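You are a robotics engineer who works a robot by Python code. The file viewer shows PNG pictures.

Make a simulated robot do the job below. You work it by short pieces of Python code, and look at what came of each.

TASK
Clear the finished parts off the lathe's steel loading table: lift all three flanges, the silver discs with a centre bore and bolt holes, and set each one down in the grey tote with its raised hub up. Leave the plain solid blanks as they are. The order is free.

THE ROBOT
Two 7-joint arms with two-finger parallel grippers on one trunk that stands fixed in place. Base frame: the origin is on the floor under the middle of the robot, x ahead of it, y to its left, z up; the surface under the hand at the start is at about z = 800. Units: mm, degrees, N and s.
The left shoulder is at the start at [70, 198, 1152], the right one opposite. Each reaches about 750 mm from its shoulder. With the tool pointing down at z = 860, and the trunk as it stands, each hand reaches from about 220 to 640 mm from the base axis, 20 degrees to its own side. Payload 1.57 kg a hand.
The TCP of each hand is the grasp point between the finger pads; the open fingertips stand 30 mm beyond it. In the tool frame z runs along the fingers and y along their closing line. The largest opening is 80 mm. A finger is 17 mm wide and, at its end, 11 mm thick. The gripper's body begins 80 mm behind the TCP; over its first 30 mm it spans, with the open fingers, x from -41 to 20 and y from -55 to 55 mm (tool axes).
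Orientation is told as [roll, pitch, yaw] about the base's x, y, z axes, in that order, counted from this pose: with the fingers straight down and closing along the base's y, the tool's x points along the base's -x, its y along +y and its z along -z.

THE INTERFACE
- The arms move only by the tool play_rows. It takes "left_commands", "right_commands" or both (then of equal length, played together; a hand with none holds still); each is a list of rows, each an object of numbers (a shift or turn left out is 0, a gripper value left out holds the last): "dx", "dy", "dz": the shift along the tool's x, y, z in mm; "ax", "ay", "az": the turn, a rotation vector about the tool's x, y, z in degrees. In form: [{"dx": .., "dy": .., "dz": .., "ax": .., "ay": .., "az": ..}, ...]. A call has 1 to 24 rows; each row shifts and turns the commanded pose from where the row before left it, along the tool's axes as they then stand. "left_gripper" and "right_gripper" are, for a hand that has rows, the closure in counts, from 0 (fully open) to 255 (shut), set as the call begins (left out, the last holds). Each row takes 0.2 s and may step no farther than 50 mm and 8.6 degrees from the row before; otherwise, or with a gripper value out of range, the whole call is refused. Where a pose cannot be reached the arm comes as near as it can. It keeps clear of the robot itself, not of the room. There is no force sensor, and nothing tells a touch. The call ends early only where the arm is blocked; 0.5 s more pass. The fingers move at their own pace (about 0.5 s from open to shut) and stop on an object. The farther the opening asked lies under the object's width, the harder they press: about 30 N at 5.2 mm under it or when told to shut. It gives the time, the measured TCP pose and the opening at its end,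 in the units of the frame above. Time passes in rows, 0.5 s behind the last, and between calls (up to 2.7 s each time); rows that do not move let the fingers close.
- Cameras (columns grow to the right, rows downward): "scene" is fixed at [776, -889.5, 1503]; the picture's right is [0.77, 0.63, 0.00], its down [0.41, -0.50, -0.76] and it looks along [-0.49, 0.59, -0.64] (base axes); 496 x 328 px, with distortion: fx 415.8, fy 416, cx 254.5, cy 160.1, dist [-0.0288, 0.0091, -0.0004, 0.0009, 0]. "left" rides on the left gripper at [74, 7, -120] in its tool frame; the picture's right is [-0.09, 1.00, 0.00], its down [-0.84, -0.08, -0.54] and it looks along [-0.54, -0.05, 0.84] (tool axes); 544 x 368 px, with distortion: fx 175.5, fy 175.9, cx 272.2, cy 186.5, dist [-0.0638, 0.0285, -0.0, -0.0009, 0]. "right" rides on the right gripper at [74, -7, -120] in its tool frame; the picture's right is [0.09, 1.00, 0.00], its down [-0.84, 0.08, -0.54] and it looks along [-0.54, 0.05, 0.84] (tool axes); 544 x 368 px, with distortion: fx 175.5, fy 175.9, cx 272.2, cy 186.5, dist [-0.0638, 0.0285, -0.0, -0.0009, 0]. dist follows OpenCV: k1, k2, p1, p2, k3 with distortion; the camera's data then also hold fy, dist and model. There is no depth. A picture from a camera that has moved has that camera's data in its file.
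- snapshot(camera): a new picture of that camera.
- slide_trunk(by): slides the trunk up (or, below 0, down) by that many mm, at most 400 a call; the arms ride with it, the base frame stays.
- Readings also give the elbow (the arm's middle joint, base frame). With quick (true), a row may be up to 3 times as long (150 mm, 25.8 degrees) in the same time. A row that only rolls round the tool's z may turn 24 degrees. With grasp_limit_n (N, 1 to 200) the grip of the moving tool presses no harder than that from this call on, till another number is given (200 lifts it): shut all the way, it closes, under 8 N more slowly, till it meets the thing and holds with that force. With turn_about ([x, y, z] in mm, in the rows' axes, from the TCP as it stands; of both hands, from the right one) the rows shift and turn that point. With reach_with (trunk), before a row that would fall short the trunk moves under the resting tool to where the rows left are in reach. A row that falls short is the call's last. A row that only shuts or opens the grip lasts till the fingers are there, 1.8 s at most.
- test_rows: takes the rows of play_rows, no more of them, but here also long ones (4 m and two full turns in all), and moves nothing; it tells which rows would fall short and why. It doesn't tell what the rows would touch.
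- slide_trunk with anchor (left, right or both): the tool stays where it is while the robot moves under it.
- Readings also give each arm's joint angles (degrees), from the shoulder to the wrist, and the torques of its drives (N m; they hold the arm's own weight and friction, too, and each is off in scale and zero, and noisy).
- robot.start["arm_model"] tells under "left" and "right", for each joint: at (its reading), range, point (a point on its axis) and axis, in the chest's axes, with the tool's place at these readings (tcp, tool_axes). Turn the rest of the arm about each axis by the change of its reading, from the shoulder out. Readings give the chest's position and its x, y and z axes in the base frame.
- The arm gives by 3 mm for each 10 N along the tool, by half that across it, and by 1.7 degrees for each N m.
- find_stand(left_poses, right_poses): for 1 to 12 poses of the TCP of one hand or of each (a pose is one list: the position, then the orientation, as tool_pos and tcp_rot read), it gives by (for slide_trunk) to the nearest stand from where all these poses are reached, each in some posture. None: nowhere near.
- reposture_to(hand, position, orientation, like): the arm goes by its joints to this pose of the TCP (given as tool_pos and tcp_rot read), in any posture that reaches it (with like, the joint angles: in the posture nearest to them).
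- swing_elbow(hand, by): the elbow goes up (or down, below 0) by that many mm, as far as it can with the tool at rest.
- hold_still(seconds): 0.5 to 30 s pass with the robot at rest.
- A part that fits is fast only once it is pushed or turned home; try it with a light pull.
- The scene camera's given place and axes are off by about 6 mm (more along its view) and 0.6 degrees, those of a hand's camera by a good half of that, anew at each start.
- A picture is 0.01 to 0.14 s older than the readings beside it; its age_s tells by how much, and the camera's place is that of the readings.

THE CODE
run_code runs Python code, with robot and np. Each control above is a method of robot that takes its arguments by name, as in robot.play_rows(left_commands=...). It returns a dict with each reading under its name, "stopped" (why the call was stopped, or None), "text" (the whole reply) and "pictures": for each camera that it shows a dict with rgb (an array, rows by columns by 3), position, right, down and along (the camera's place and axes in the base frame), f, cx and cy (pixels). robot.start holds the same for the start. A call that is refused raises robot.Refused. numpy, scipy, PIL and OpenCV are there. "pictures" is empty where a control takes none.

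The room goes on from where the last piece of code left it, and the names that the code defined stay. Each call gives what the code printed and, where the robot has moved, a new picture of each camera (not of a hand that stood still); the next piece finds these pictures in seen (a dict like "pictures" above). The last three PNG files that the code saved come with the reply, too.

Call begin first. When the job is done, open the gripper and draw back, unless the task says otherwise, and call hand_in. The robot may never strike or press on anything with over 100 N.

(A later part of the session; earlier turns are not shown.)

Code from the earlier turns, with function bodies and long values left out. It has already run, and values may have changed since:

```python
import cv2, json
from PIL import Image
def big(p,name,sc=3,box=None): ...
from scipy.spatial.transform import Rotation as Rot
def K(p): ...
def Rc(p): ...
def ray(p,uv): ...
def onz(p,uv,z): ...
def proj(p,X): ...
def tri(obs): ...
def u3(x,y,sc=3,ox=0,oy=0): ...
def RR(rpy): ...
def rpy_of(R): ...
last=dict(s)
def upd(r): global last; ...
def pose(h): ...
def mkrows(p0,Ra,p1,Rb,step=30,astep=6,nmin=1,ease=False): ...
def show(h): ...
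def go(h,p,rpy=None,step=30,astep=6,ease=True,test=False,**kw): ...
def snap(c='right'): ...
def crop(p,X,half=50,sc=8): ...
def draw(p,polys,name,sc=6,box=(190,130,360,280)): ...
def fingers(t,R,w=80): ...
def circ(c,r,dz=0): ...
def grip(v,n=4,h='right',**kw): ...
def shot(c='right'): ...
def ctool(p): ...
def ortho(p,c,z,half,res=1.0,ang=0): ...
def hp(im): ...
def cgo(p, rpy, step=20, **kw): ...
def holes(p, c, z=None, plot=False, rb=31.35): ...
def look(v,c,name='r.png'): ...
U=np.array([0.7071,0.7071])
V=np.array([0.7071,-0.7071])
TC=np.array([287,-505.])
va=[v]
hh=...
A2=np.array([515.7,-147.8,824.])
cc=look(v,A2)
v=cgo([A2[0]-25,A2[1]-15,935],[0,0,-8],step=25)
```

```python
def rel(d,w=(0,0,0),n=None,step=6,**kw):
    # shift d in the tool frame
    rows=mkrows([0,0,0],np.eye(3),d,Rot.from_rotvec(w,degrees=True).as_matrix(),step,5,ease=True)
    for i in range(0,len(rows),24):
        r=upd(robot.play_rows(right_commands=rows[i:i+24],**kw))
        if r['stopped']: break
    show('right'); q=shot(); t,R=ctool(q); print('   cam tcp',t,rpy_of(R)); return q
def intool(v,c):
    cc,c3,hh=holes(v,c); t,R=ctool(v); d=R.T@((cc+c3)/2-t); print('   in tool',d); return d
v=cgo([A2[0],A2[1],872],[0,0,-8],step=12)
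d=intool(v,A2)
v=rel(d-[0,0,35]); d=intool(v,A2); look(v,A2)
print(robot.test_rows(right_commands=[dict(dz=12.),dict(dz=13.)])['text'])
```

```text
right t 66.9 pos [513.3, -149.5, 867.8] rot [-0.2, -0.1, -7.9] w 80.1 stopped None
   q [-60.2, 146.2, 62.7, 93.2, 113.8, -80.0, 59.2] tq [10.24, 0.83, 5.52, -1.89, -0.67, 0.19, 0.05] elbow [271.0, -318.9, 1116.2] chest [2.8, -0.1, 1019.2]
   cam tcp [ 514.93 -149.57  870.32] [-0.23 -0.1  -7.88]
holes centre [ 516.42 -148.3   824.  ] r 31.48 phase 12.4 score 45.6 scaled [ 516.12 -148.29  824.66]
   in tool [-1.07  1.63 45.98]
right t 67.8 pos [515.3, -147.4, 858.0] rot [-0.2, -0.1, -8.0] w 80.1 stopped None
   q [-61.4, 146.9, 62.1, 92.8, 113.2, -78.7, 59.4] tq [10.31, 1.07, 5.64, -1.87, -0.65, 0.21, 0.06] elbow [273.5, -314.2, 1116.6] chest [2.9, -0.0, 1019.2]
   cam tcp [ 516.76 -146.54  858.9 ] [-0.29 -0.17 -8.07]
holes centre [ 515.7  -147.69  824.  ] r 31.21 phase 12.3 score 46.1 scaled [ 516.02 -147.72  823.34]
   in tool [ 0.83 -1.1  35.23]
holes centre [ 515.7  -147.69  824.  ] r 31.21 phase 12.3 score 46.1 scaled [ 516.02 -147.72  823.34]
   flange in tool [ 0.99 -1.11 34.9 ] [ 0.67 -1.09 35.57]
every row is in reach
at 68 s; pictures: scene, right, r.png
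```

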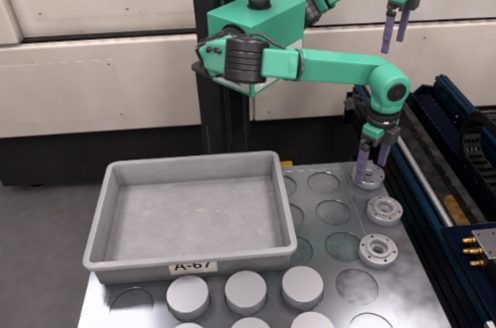

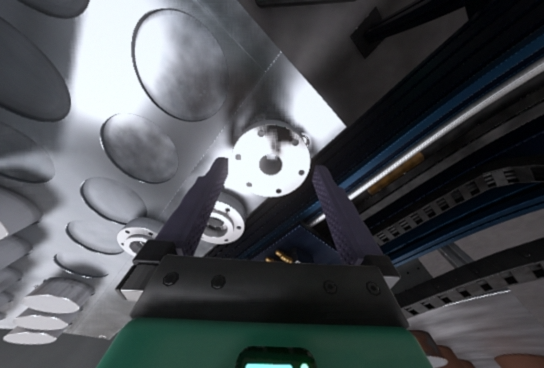

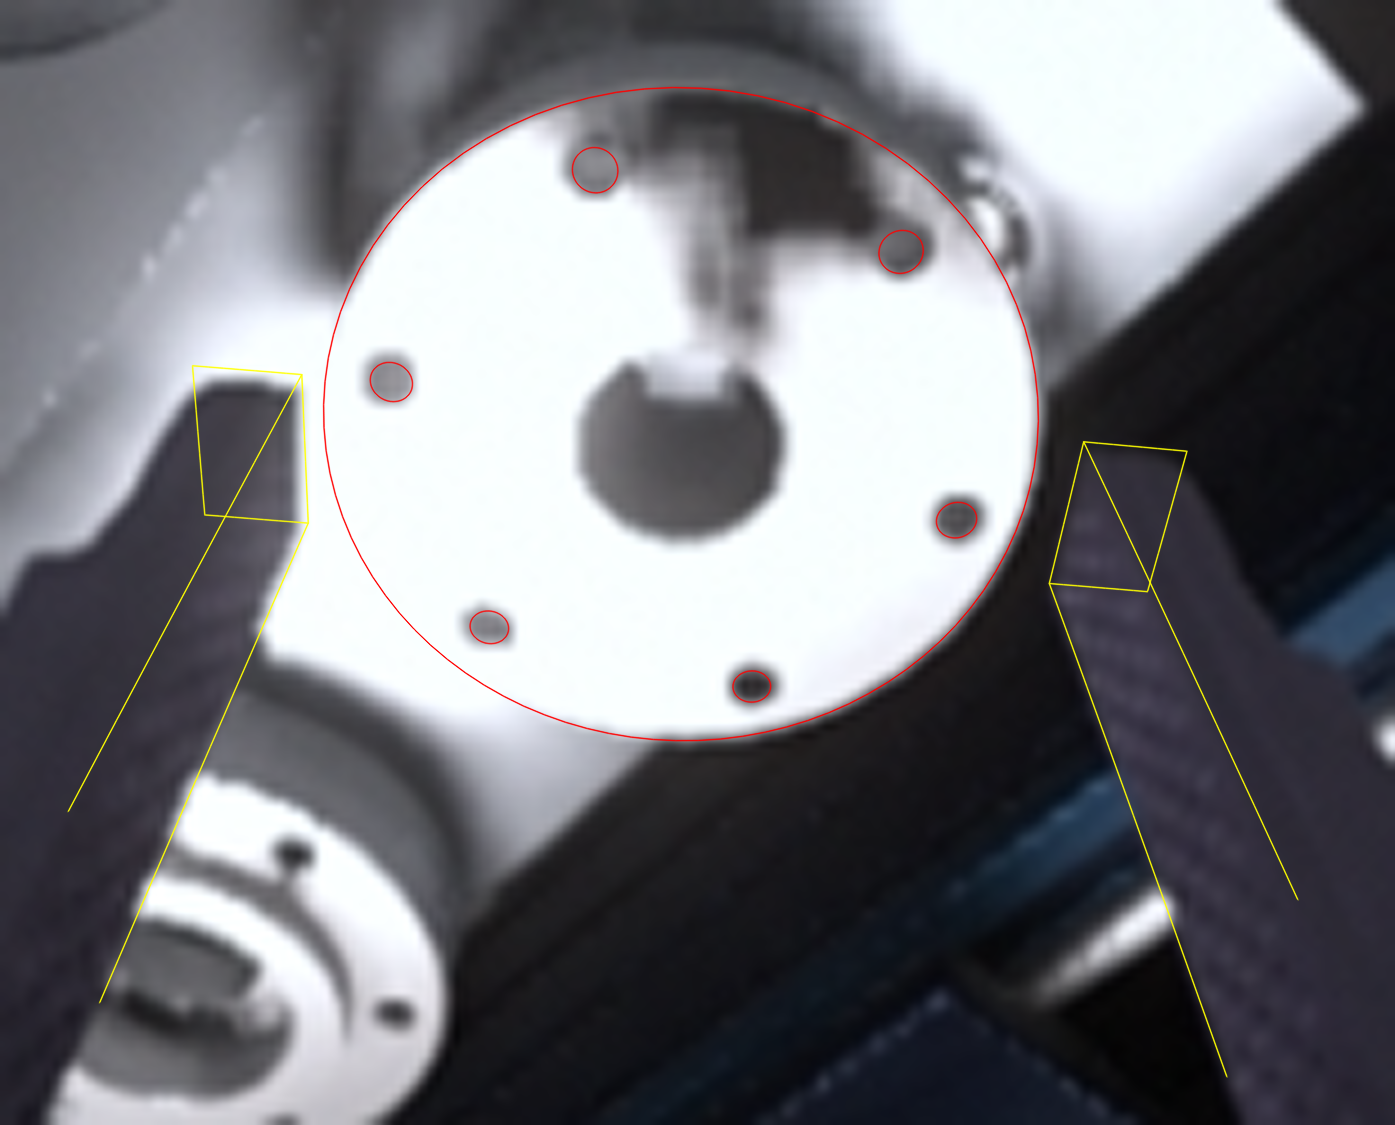

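```python
v=rel([0.2,-0.8,2]); d=intool(v,A2)
if abs(d[1])<1.2:
    v=rel([0,d[1]*0.5,d[2]-10],step=5); d=intool(v,A2)
look(v,A2)
big(shot('scene'),'s.png',8,(320,110,420,240))
```

```text
right t 68.5 pos [515.3, -148.9, 855.2] rot [-0.2, -0.1, -8.0] w 80.1 stopped None
   q [-61.4, 146.5, 61.9, 93.2, 113.0, -78.4, 59.4] tq [10.38, 0.58, 5.5, -2.01, -0.61, 0.19, 0.03] elbow [269.2, -318.3, 1114.0] chest [2.9, -0.1, 1019.2]
   cam tcp [ 517.75 -148.77  859.74] [-0.29 -0.28 -8.06]
holes centre [ 518.92 -148.63  824.  ] r 31.79 phase 12.6 score 45.5 scaled [ 517.86 -148.56  826.13]
   in tool [-0.44  0.44 34.67]
right t 70.4 pos [514.5, -148.9, 831.2] rot [-0.2, -0.1, -8.0] w 80.1 stopped None
   q [-63.4, 146.7, 60.2, 94.0, 111.3, -75.2, 60.1] tq [10.72, 0.6, 5.68, -1.77, -0.6, 0.16, 0.03] elbow [275.5, -315.0, 1107.3] chest [2.8, -0.1, 1019.2]
   cam tcp [ 516.67 -148.09  834.61] [-0.23 -0.17 -7.96]
holes centre [ 517.37 -148.64  824.  ] r 31.29 phase 13.6 score 35.6 scaled [ 517.5  -148.65  823.77]
   in tool [-0.8  -0.4  10.73]
holes centre [ 517.37 -148.64  824.  ] r 31.29 phase 13.6 score 35.6 scaled [ 517.5  -148.65  823.77]
   flange in tool [-0.73 -0.4  10.61] [-0.87 -0.39 10.84]
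at 70 s; pictures: scene, right, r.png, s.png
```

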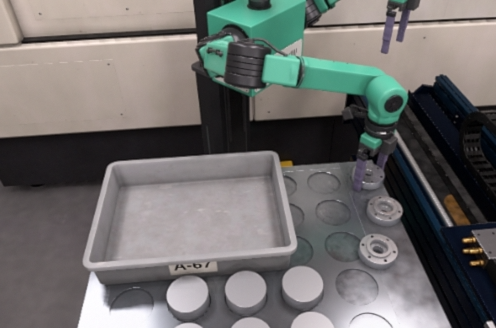

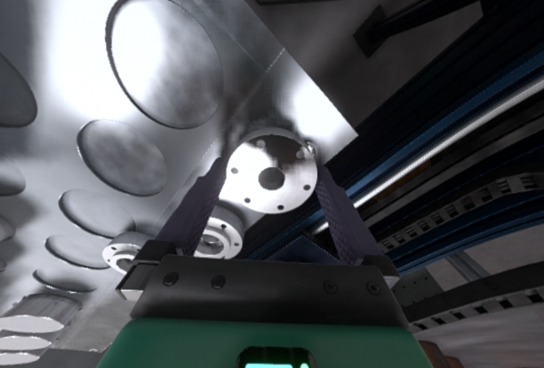

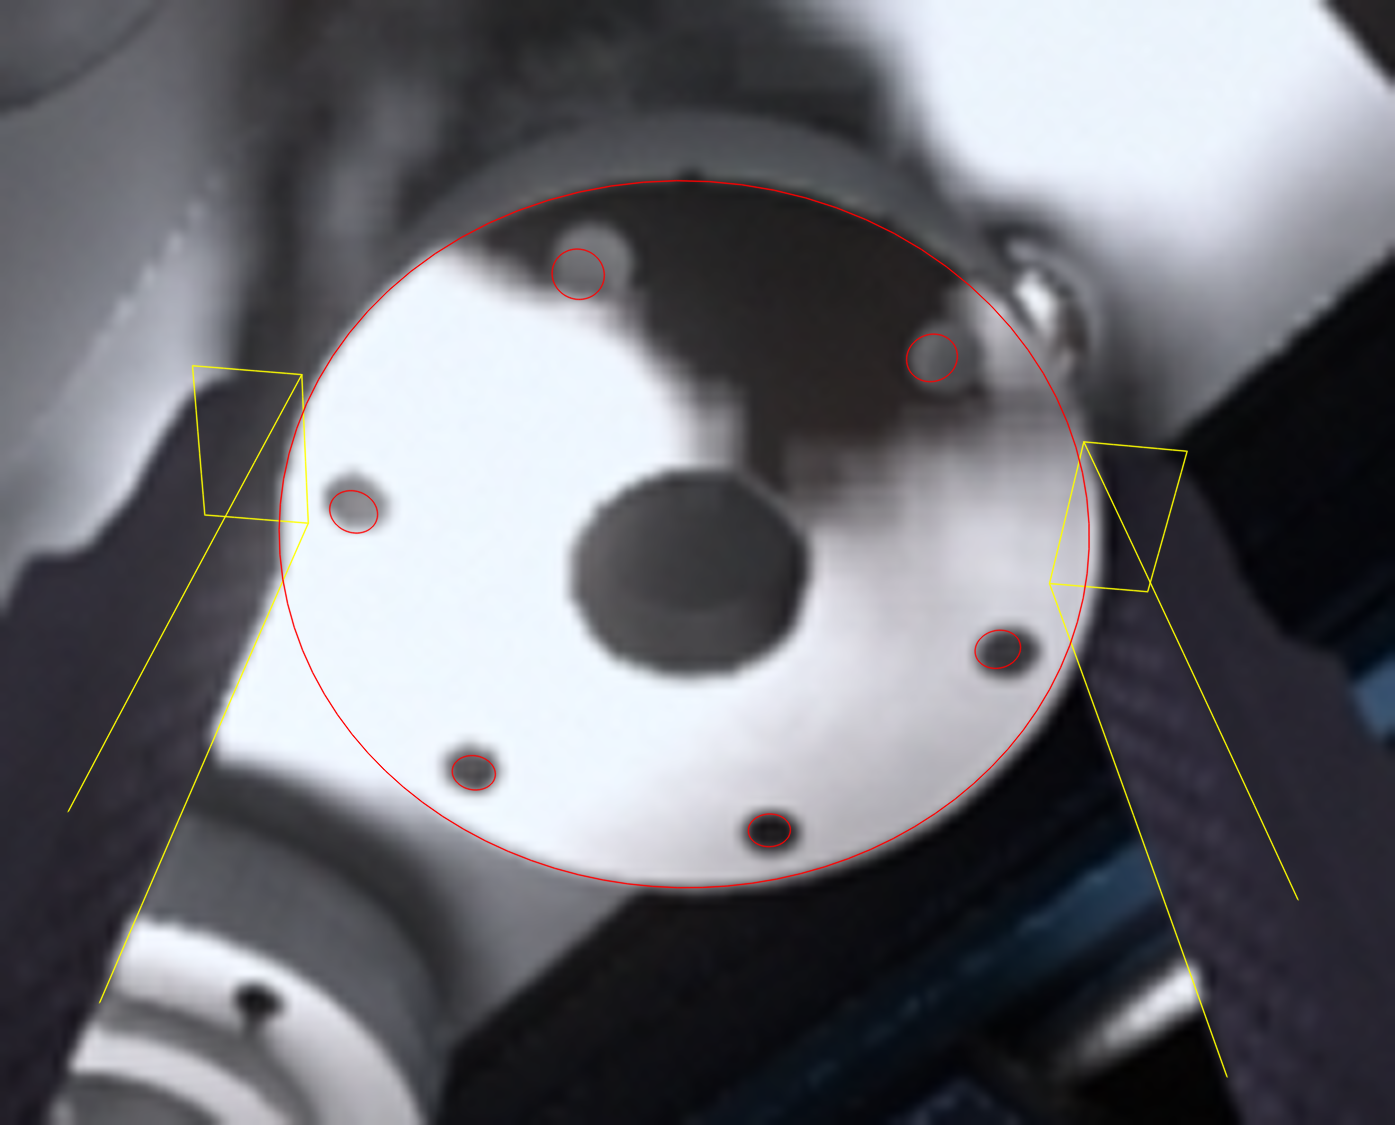

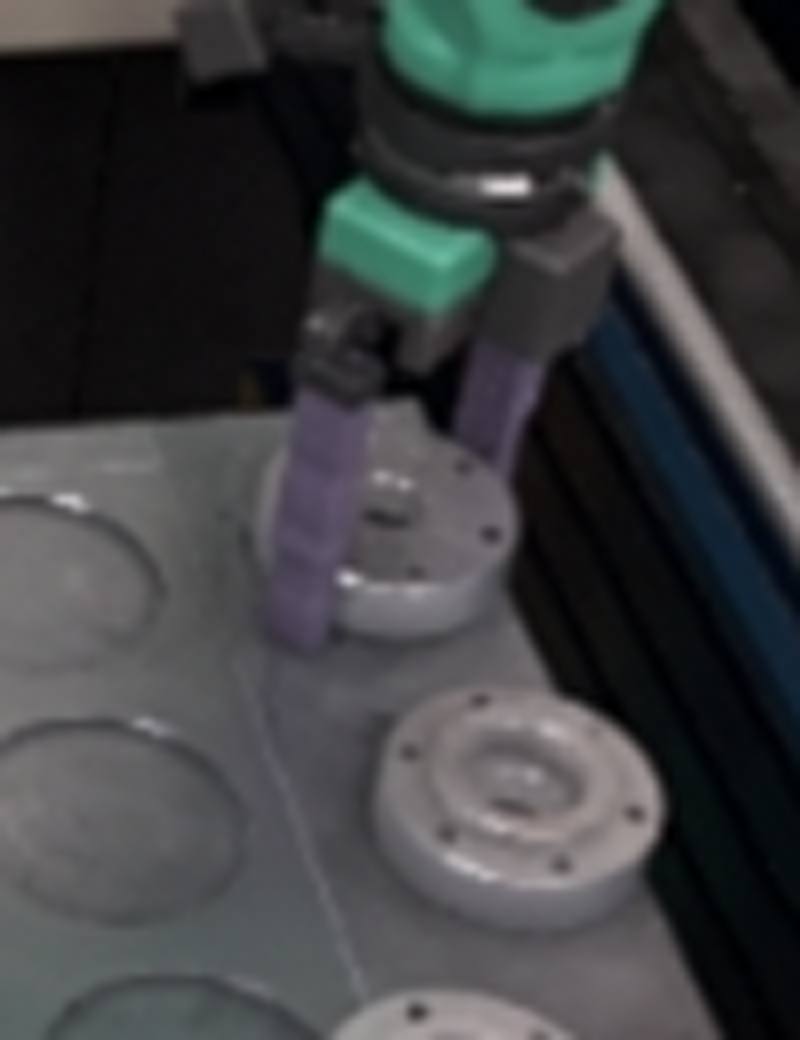

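```python
grip(255,5)
g0=shot(); gA=ctool(g0)[0]
v=rel([0,0,-15],step=5); g1=v
if last['right_grip_width']>70:
    v=cgo([460,-210,850],[0,0,-8],step=12); g2=v
    upd(robot.hold_still(seconds=6)); show('right'); g3=shot()
    def strip(L,name='r.png',box=(210,115,335,230),sc=4):
        ims=[cv2.resize(q['rgb'][box[1]:box[3],box[0]:box[2]],None,fx=sc,fy=sc,interpolation=cv2.INTER_CUBIC) for q in L]
        Image.fromarray(np.hstack(ims)).save(name)
    strip([g0,g1,g2,g3])
```

```text
right t 71.8 pos [514.5, -149.0, 831.5] rot [-0.4, -0.1, -7.9] w 74.6 stopped None
   q [-63.4, 146.7, 60.2, 93.8, 111.3, -75.3, 60.0] tq [8.94, 0.92, 5.15, -1.57, -0.12, -0.04, -0.06] elbow [275.5, -315.0, 1107.3] chest [2.7, -0.0, 1019.2]
right t 73.2 pos [515.4, -147.8, 846.0] rot [-0.4, 0.0, -7.9] w 74.6 stopped None
   q [-62.0, 146.8, 60.9, 93.3, 112.6, -77.1, 59.6] tq [11.36, 0.53, 6.05, -2.35, -0.61, 0.07, -0.07] elbow [271.8, -317.8, 1110.3] chest [2.1, -0.6, 1019.2]
   cam tcp [ 516.29 -148.    848.83] [-0.25 -0.04 -8.05]
right t 75.9 pos [460.4, -211.3, 846.1] rot [-0.2, -0.2, -7.4] w 74.6 stopped None
   q [-51.8, 128.9, 53.6, 112.7, 109.3, -77.1, 59.4] tq [9.28, 2.33, 6.14, -1.82, -0.76, 0.22, 0.06] elbow [218.2, -379.4, 1111.2] chest [2.9, -0.7, 1017.8]
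   cam tcp [ 460.49 -210.53  850.08] [-0.2  -0.16 -7.5 ]
right t 81.9 pos [460.4, -211.4, 846.2] rot [-0.2, -0.2, -7.4] w 74.6 stopped None
   q [-51.8, 128.9, 53.6, 112.7, 109.3, -77.1, 59.4] tq [8.8, 2.73, 6.36, -1.86, -0.67, 0.12, 0.03] elbow [218.2, -379.4, 1111.2] chest [2.8, -0.8, 1017.8]
at 82 s; pictures: scene, right, r.png
```

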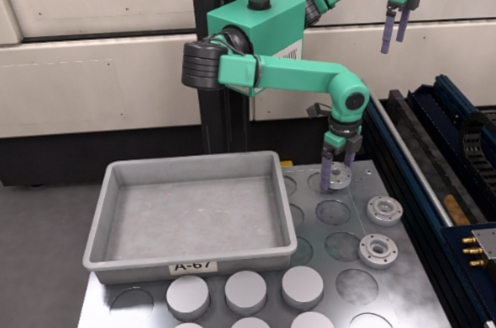

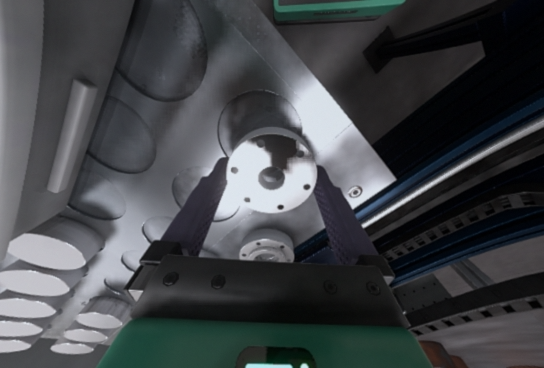

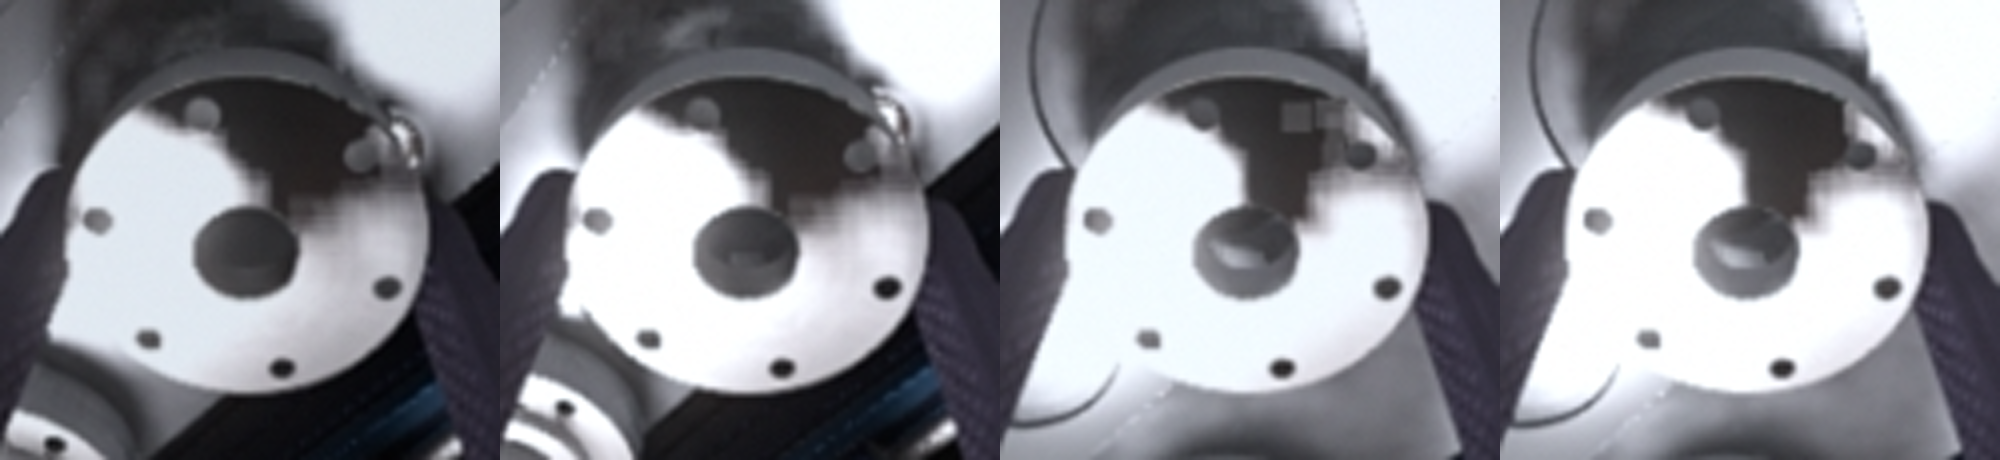

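```python
upd(robot.slide_trunk(by=80)); show('right'); g4=shot()
def chain(L):
    p0,Ra=pose('right'); rows=[]
    for p,o in L:
        rows+=mkrows(p0,Ra,p,RR(o),1e4,1e3); p0,Ra=np.array(p,float),RR(o)
    print(robot.test_rows(right_commands=rows)['text'])
S=TC+30*U+10*V; print(S)
def tcp_for(c,o,zc=21): return np.array(c,float)-RR(o)@np.array([0,0,zc])
for yw in (45,30,15):
    L=[([420,-350,925],[0,0,0]),([*S,925],[0,0,yw]),([*S,838],[0,0,yw])]
    for zc_,pt in [(820,-45),(870,-45),(870,0),(870,45),(843,45),(843,0),(843,-45),(870,-45),(870,0),(870,45),(815,45)]:
        L.append((tcp_for([*S,zc_],[0,pt,yw]),[0,pt,yw]))
    print(yw); chain(L)
strip([g3,g4])
```

```text
right t 83.4 pos [458.5, -210.6, 926.1] rot [-0.2, -0.2, -7.5] w 74.6 stopped None
   q [-52.1, 128.8, 53.6, 112.8, 109.1, -77.0, 59.6] tq [9.32, 2.97, 6.55, -2.17, -0.59, 0.04, -0.04] elbow [215.5, -381.0, 1195.3] chest [1.5, -0.5, 1097.2]
[ 315.28 -490.86]
45
every row is in reach
30
every row is in reach
15
every row is in reach
at 83 s; pictures: scene, right, left, r.png
```

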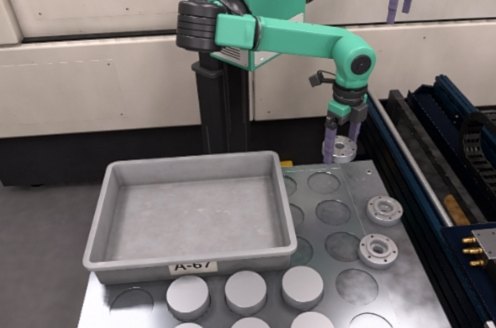

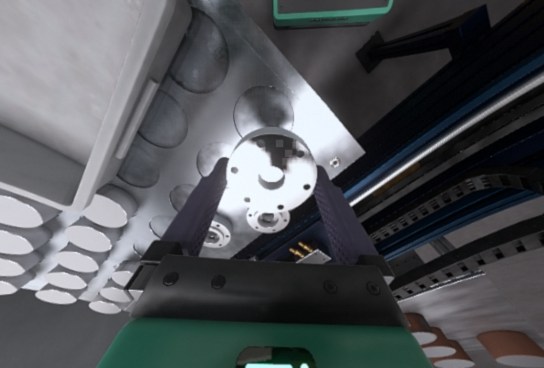

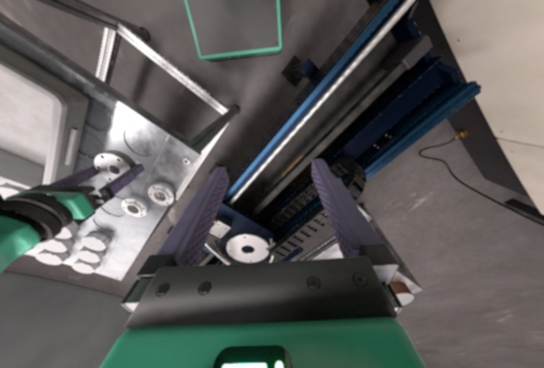

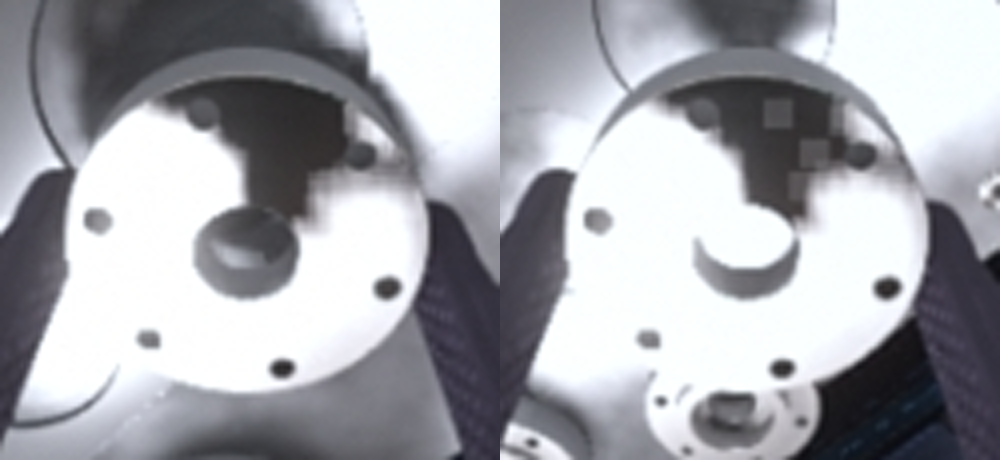

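```python
def held(): return last['right_grip_width']>70 and not last['stopped']
L=[]
for p_,o in [([420,-320,928],[0,0,-5]),([360,-430,928],[0,0,10]),([*S,920],[0,0,30]),([*S,865],[0,0,45])]:
    v=cgo(p_,o,step=15); L.append(v)
    if not held(): break
strip(L)
```

```text
right t 86.9 pos [419.1, -320.6, 923.9] rot [-0.1, 0.4, -5.5] w 74.6 stopped None
   q [-42.0, 105.8, 44.9, 118.7, 101.2, -86.1, 44.6] tq [6.28, 5.68, 6.61, -0.84, -0.75, 0.17, 0.05] elbow [143.0, -432.5, 1149.0] chest [1.0, -0.9, 1097.2]
   cam tcp [ 420.72 -319.05  928.45] [ 0.17  0.21 -5.48]
right t 90.0 pos [358.2, -431.2, 925.4] rot [-0.3, 0.0, 10.3] w 74.6 stopped None
   q [-34.1, 78.1, 46.9, 118.9, 86.8, -105.4, 10.3] tq [4.26, 8.33, 6.44, 1.13, -0.69, 0.08, 0.09] elbow [68.9, -446.0, 1063.2] chest [2.6, -0.9, 1098.3]
   cam tcp [ 359.34 -430.14  928.33] [-0.1  -0.03 10.4 ]
right t 92.1 pos [314.2, -491.9, 915.9] rot [-0.2, 0.2, 30.0] w 74.6 stopped None
   q [-38.6, 67.4, 56.1, 115.8, 79.7, -110.9, -23.1] tq [2.1, 8.03, 6.27, 1.79, -0.71, 0.01, -0.02] elbow [34.3, -438.1, 1028.1] chest [2.6, -1.1, 1097.3]
   cam tcp [ 315.68 -491.58  920.29] [-0.14  0.07 30.07]
right t 93.7 pos [313.3, -491.0, 861.4] rot [0.3, 0.2, 44.8] w 74.6 stopped None
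   q [-41.7, 64.6, 49.6, 115.4, 75.0, -102.2, -39.4] tq [2.37, 8.46, 6.37, 2.04, -0.77, 0.18, 0.06] elbow [25.4, -432.8, 1020.5] chest [2.5, -0.9, 1097.3]
   cam tcp [ 314.83 -489.96  865.12] [ 0.26  0.   44.87]
at 94 s; pictures: scene, right, r.png
```

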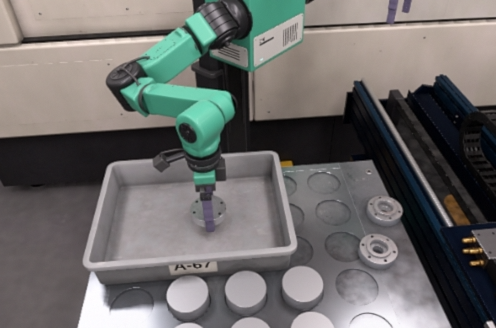

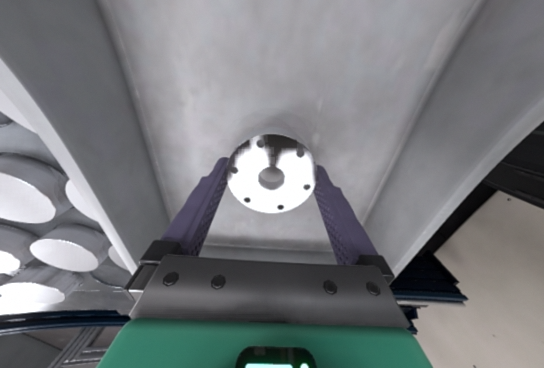

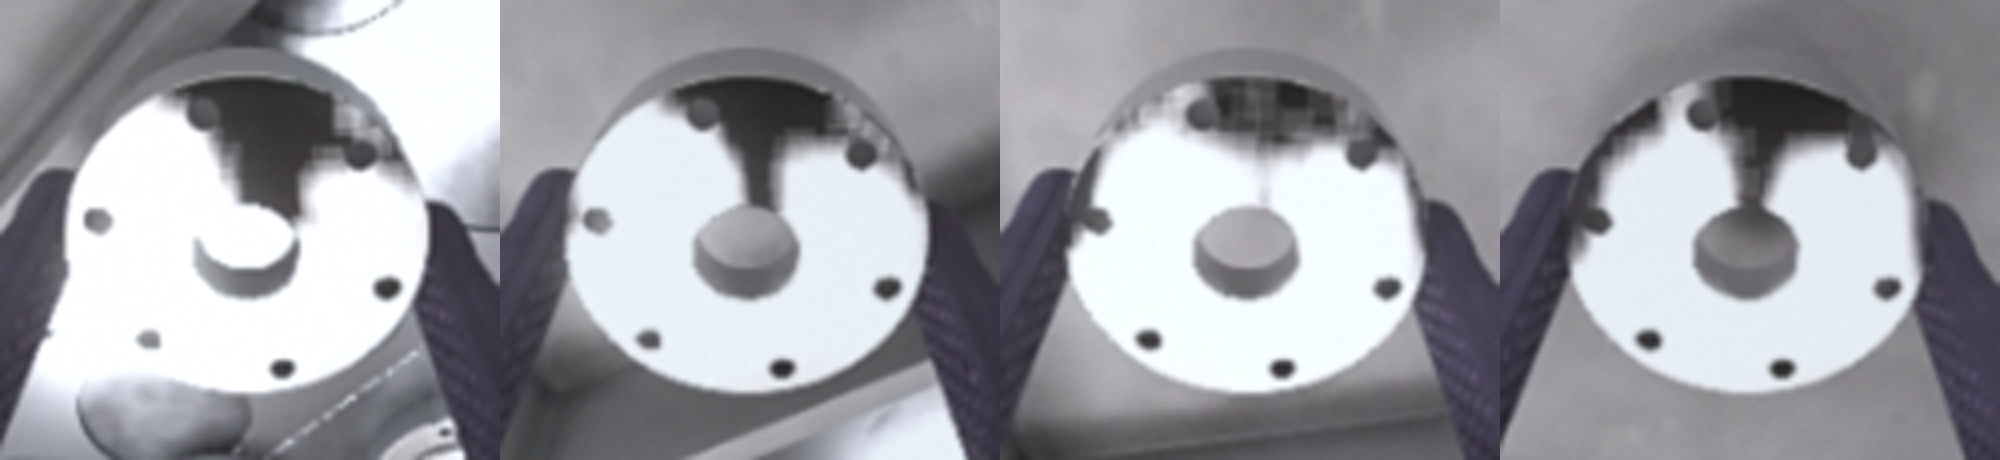

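```python
def tq(): return np.array(last['right_joint torques'])
def down(dz):
    t,R=pose('right'); d=R.T@np.array([0,0,-dz])
    upd(robot.play_rows(right_commands=[dict(dx=float(d[0]),dy=float(d[1]),dz=float(d[2]))]))
def settle(nmax=9,dz=1.5,thr=1.2):
    base=[tq()]
    for i in range(nmax):
        down(dz); q=shot(); b=np.mean(base[-3:],0); dq=tq()-b
        print(i,'read z',last['right_tool_pos'][2],'cam z',round(ctool(q)[0][2],1),'w',last['right_grip_width'],'tq',tq(),'d',round(np.linalg.norm(dq[:4]),2))
        if np.linalg.norm(dq[:4])>thr or not held(): return q
        base.append(tq())
    return q
v=cgo([*S,848],[0,0,45],step=5)
v=settle(); strip([L[-1],v])
big(shot('scene'),'s.png',6,(130,130,290,270))
```

```text
right t 95.1 pos [315.7, -490.5, 845.4] rot [-0.1, 0.0, 44.8] w 74.6 stopped None
   q [-42.3, 64.3, 46.8, 114.7, 73.3, -98.9, -39.7] tq [1.81, 7.99, 6.59, 2.31, -0.78, 0.17, 0.03] elbow [21.6, -431.2, 1017.6] chest [2.5, -0.9, 1097.3]
   cam tcp [ 316.9  -489.76  847.35] [ 0.    0.05 44.8 ]
0 read z 842.7 cam z 845.1 w 74.6 tq [ 1.88  7.59  6.86  2.26 -0.81  0.03 -0.01] d 0.49
1 read z 841.0 cam z 844.8 w 74.6 tq [ 1.85  7.34  6.58  2.3  -0.79  0.16 -0.01] d 0.47
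2 read z 839.7 cam z 842.9 w 74.6 tq [ 2.77  8.37  6.29  1.9  -0.64  0.17 -0.03] d 1.3
at 97 s; pictures: scene, right, r.png, s.png
```

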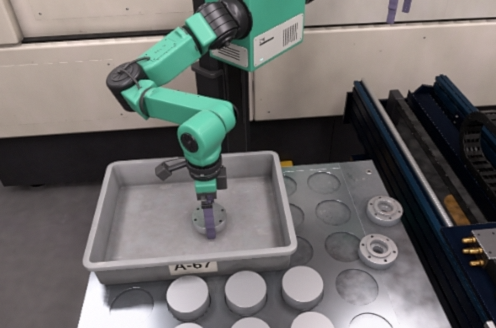

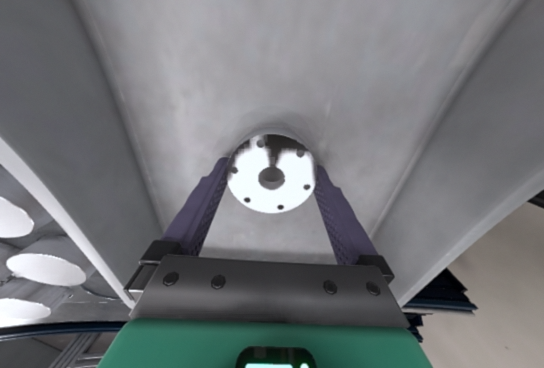

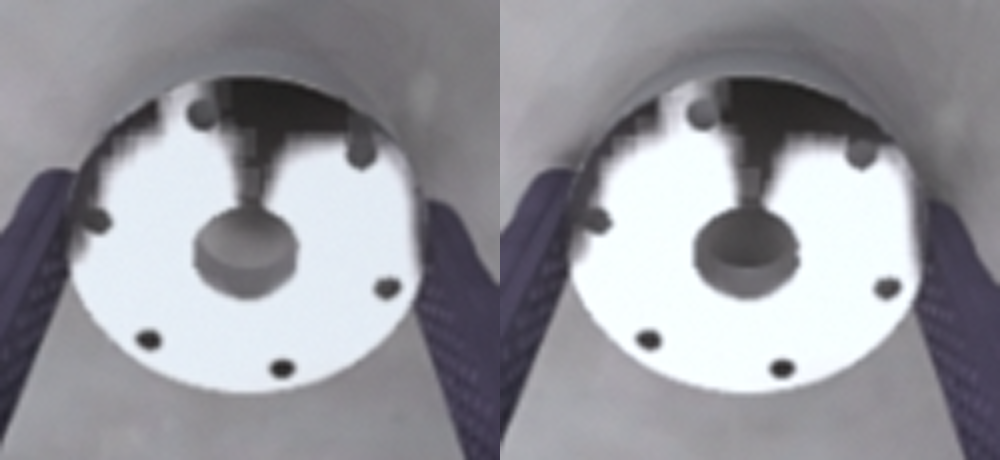

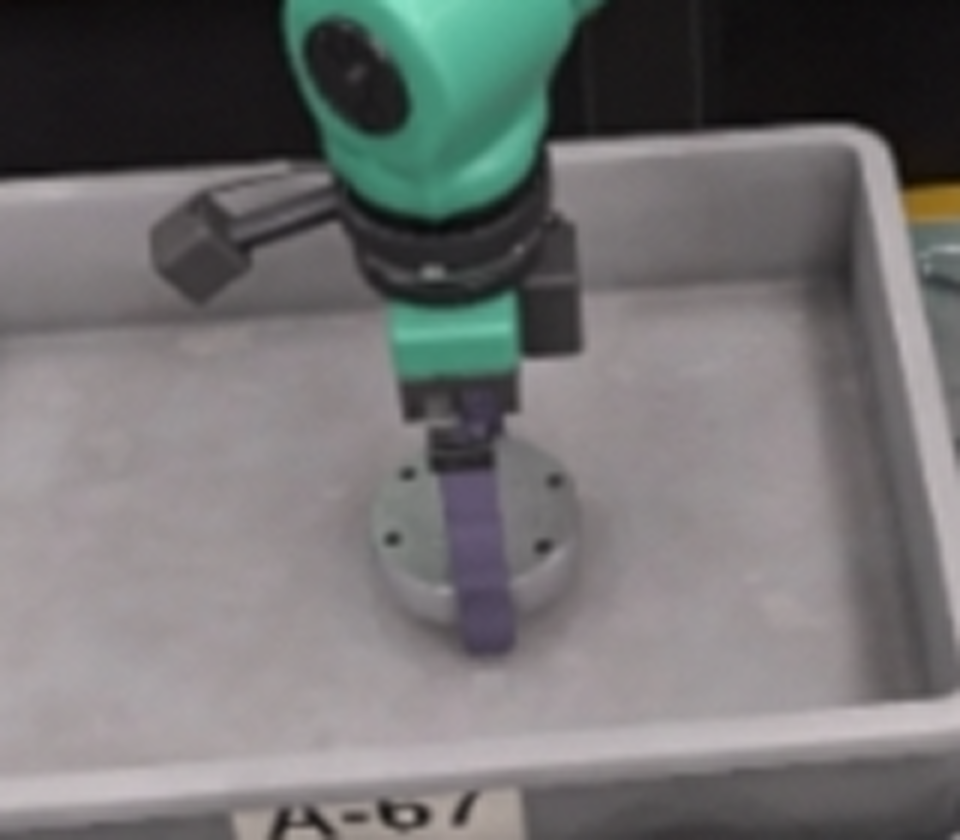

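```python
def settle(base,nmax=6,dz=1.5,thr=1.6):
    base=np.array(base); sgn=base[:4]/np.linalg.norm(base[:4])
    for i in range(nmax):
        down(dz); q=shot(); drop=(base-tq())[:4]@sgn
        print(i,'read z',last['right_tool_pos'][2],'cam z',round(ctool(q)[0][2],1),'w',last['right_grip_width'],'tq',tq(),'drop',round(drop,2))
        if drop>thr or not held(): return q
    return q
v=settle([2.1,7.85,6.55,2.2,-.75,.15,0]); strip([L[-1],v])
```

```text
0 read z 839.3 cam z 841.8 w 74.6 tq [ 2.    7.52  6.54  2.17 -0.65  0.11  0.  ] drop 0.27
1 read z 838.1 cam z 840.4 w 74.6 tq [ 1.94  7.83  6.62  2.17 -0.76  0.17  0.  ] drop 0.01
2 read z 836.1 cam z 838.4 w 74.6 tq [ 1.95  7.65  6.64  2.27 -0.8   0.17 -0.01] drop 0.11
3 read z 835.8 cam z 838.4 w 74.6 tq [ 1.66  6.76  5.14  1.91 -0.24  0.03 -0.04] drop 1.81
at 99 s; pictures: scene, right, r.png
```

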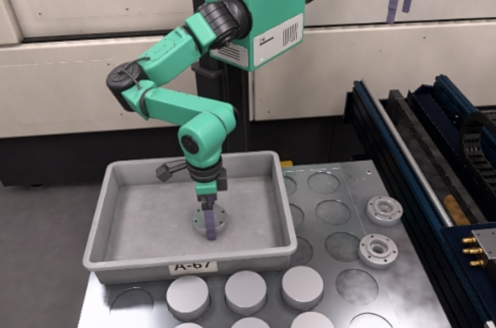

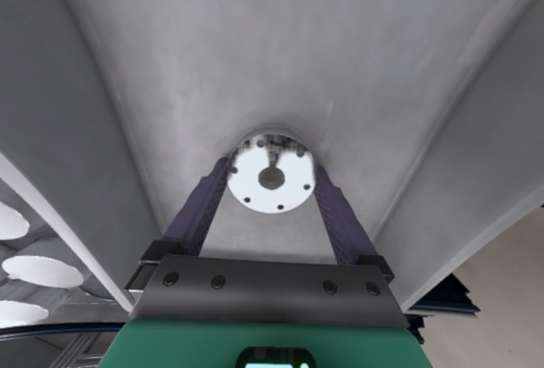

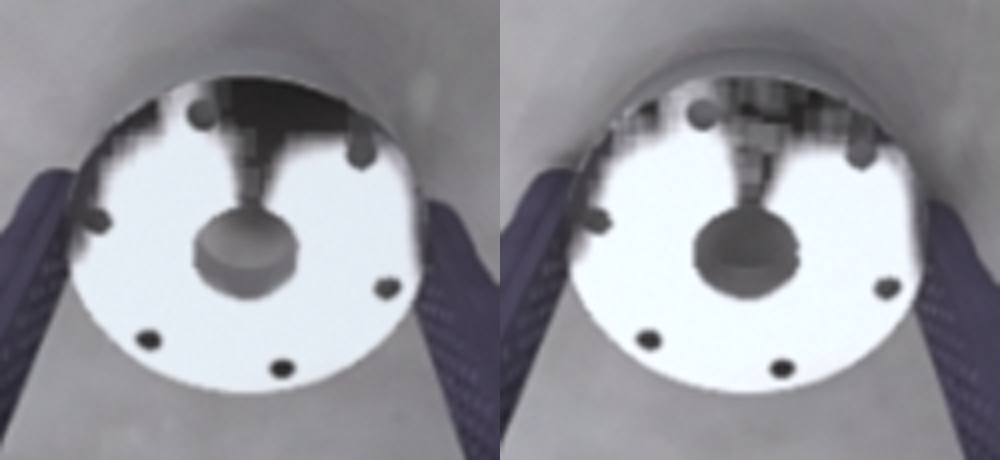

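```python
grip(0,3)
v0=shot(); t,R=ctool(v0); F=t+R@np.array([-0.3,0,10.3]); cc,c3,hh=holes(v0,F); print(R.T@(cc-t),R.T@(c3-t))
v=rel([0,0,-3.5])
def pivot(deg,pt,astep=3.0,**kw):
    n=int(np.ceil(abs(deg)/astep)); 
    wts=np.ones(n); 
    if n>4: wts[0]=wts[-1]=0.4; wts[1]=wts[-2]=0.8
    rows=[dict(ay=float(deg*w/wts.sum())) for w in wts]
    for i in range(0,n,24):
        r=upd(robot.play_rows(right_commands=rows[i:i+24],turn_about=[float(a) for a in pt],**kw))
        if r['stopped']: break
    show('right'); q=shot(); t,R=ctool(q); print('   cam tcp',t,rpy_of(R),'pt',t+R@np.array(pt)); return q
v1=pivot(-22,[0,0,22.5]); sc1=shot('scene')
v2=pivot(-23,[0,0,22.5]) if not last['stopped'] else v1
strip([v0,v1,v2]); big(shot('scene'),'s.png',6,(90,110,290,270))
```

```text
right t 100.0 pos [313.9, -491.8, 834.2] rot [-0.3, 0.0, 44.8] w 80.0 stopped None
   q [-42.6, 63.9, 45.3, 114.4, 72.3, -97.2, -39.9] tq [2.07, 7.8, 6.02, 2.2, -0.62, 0.18, 0.01] elbow [22.1, -428.4, 1018.4] chest [0.6, -1.5, 1097.6]
holes centre [ 317.68 -488.07  826.36] r 31.74 phase 5.5 score 49.9 scaled [ 317.08 -488.77  827.92]
[-1.33  0.21 10.3 ] [-0.4   0.14  8.74]
right t 100.7 pos [313.8, -491.3, 837.0] rot [-0.4, -0.1, 44.8] w 80.0 stopped None
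   q [-42.5, 63.6, 46.0, 114.8, 72.4, -97.9, -39.9] tq [1.35, 7.04, 6.11, 2.08, -0.67, 0.09, -0.01] elbow [21.2, -432.4, 1014.9] chest [0.6, -1.6, 1097.6]
   cam tcp [ 315.77 -490.97  841.51] [-0.25 -0.18 44.72]
right t 102.6 pos [307.1, -499.3, 835.1] rot [-0.2, -22.3, 45.1] w 80.0 stopped None
   q [-39.1, 51.1, 54.7, 108.7, 83.0, -93.8, -55.9] tq [0.61, 8.04, 5.67, 2.79, -0.22, 0.32, -0.01] elbow [-5.5, -404.6, 980.7] chest [1.6, -0.4, 1098.3]
   cam tcp [ 308.66 -496.09  837.56] [ -0.14 -22.39  45.1 ] pt [ 314.75 -490.06  816.76]
right t 104.7 pos [302.7, -503.6, 830.3] rot [-0.3, -45.1, 45.3] w 80.0 stopped None
   q [-32.1, 43.9, 59.2, 95.4, 96.7, -94.8, -71.4] tq [0.04, 9.71, 4.5, 3.38, 0.13, 0.46, -0.03] elbow [-6.1, -390.2, 955.4] chest [1.4, -0.4, 1098.3]
   cam tcp [ 302.25 -503.38  834.29] [ -0.34 -45.07  45.19] pt [ 313.57 -492.18  818.4 ]
at 105 s; pictures: scene, right, r.png, s.png
```

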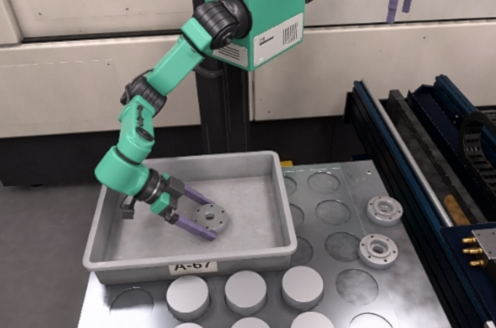

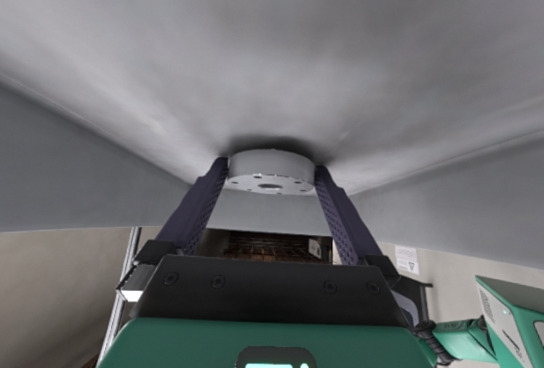

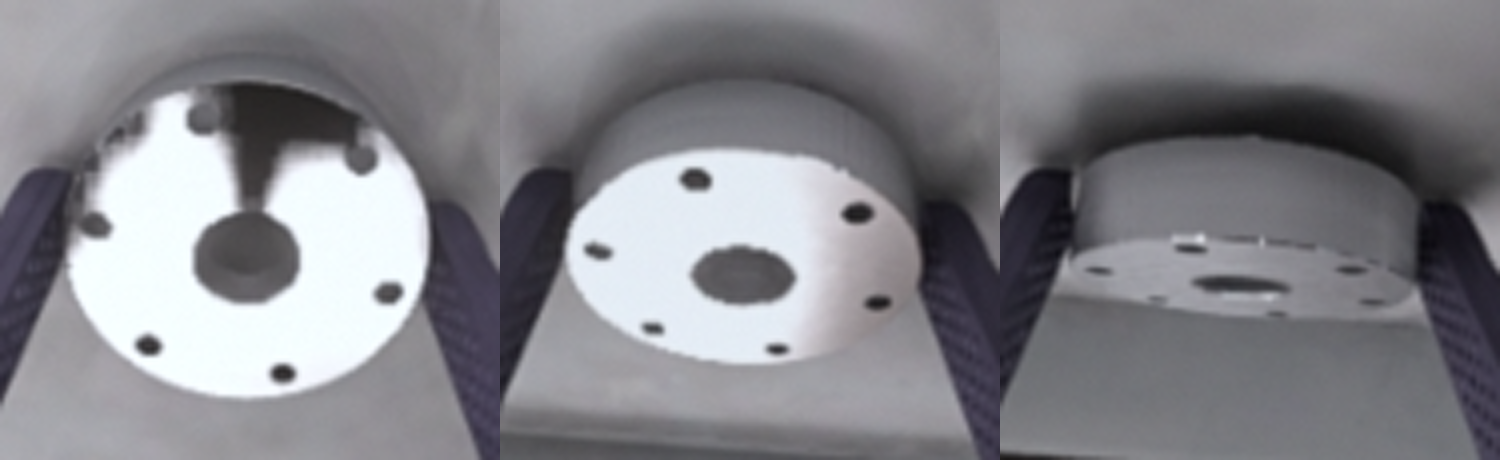

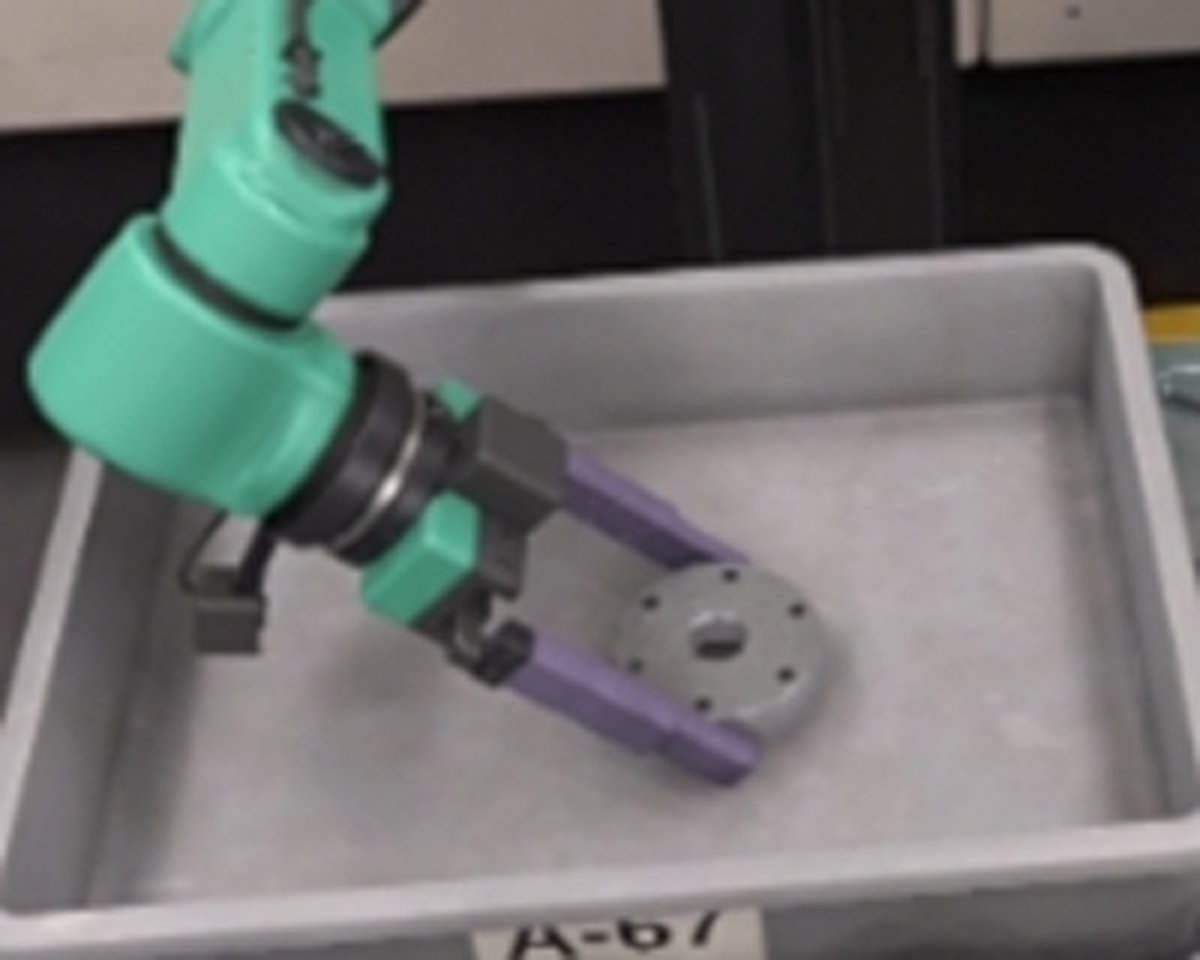

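```python
from scipy.optimize import least_squares
def pnp(v,uvs,c0,n0,free_rot=False,rb=31.35):
    # holes in order round the ring; returns centre of the face and normal
    uvs=np.array(uvs,float); n0=np.array(n0,float); n0/=np.linalg.norm(n0)
    e1=np.cross(n0,[0.3,0.5,0.8]); e1/=np.linalg.norm(e1); e2=np.cross(n0,e1)
    ok=~np.isnan(uvs[:,0]); best=None
    for sg in (1,-1):
        for ph in np.arange(0,6.28,0.5):
            def model(x):
                a=x[3]+sg*np.arange(6)*np.pi/3
                P=rb*(np.outer(np.cos(a),e1)+np.outer(np.sin(a),e2))
                Q=Rot.from_rotvec(x[4]*e1+x[5]*e2)
                return x[:3]+Q.apply(P),Q.apply(n0)
            f=lambda x:np.r_[(proj(v,model(x)[0])-uvs)[ok].ravel(),x[4:6]*(0.5 if free_rot else 300)]
            o=least_squares(f,np.r_[c0,ph,0,0])
            if best is None or o.cost<best[0]: best=(o.cost,o.x[:3],model(o.x)[1])
    t,R=ctool(v); print('rms',round(np.sqrt(best[0]/ok.sum()),2),'face',best[1],'n',best[2].round(3),'| tool: face',R.T@(best[1]-t),'n',(R.T@best[2]).round(3),'mid',R.T@(best[1]-9.5*best[2]-t))
    return best[1],best[2]
def ring(c,n,r):
    e1=np.cross(n,[0.3,0.5,0.8]); e1/=np.linalg.norm(e1); e2=np.cross(n,e1); a=np.linspace(0,2*np.pi,90)
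    return c+r*(np.outer(np.cos(a),e1)+np.outer(np.sin(a),e2))
uv=[u3(x-1000,y,4,210,115) for x,y in [(1098,270),(1191,248),(1352,270),(1372,302),(1277,314),(1158,298)]]
c,n=pnp(v2,uv,[316,-490,828],[0,0,1])
draw(v2,fingers(*ctool(v2))+[(ring(c,n,38),(255,0,0)),(ring(c-19*n,n,38),(0,200,0))],'r.png',9,(195,125,350,220));
```

```text
rms 0.2 face [ 314.19 -491.64  831.6 ] n [0. 0. 1.] | tool: face [-9.93 -0.12 13.76] n [-0.71 -0.   -0.71] mid [-3.2  -0.08 20.46]
at 105 s; pictures: r.png
```

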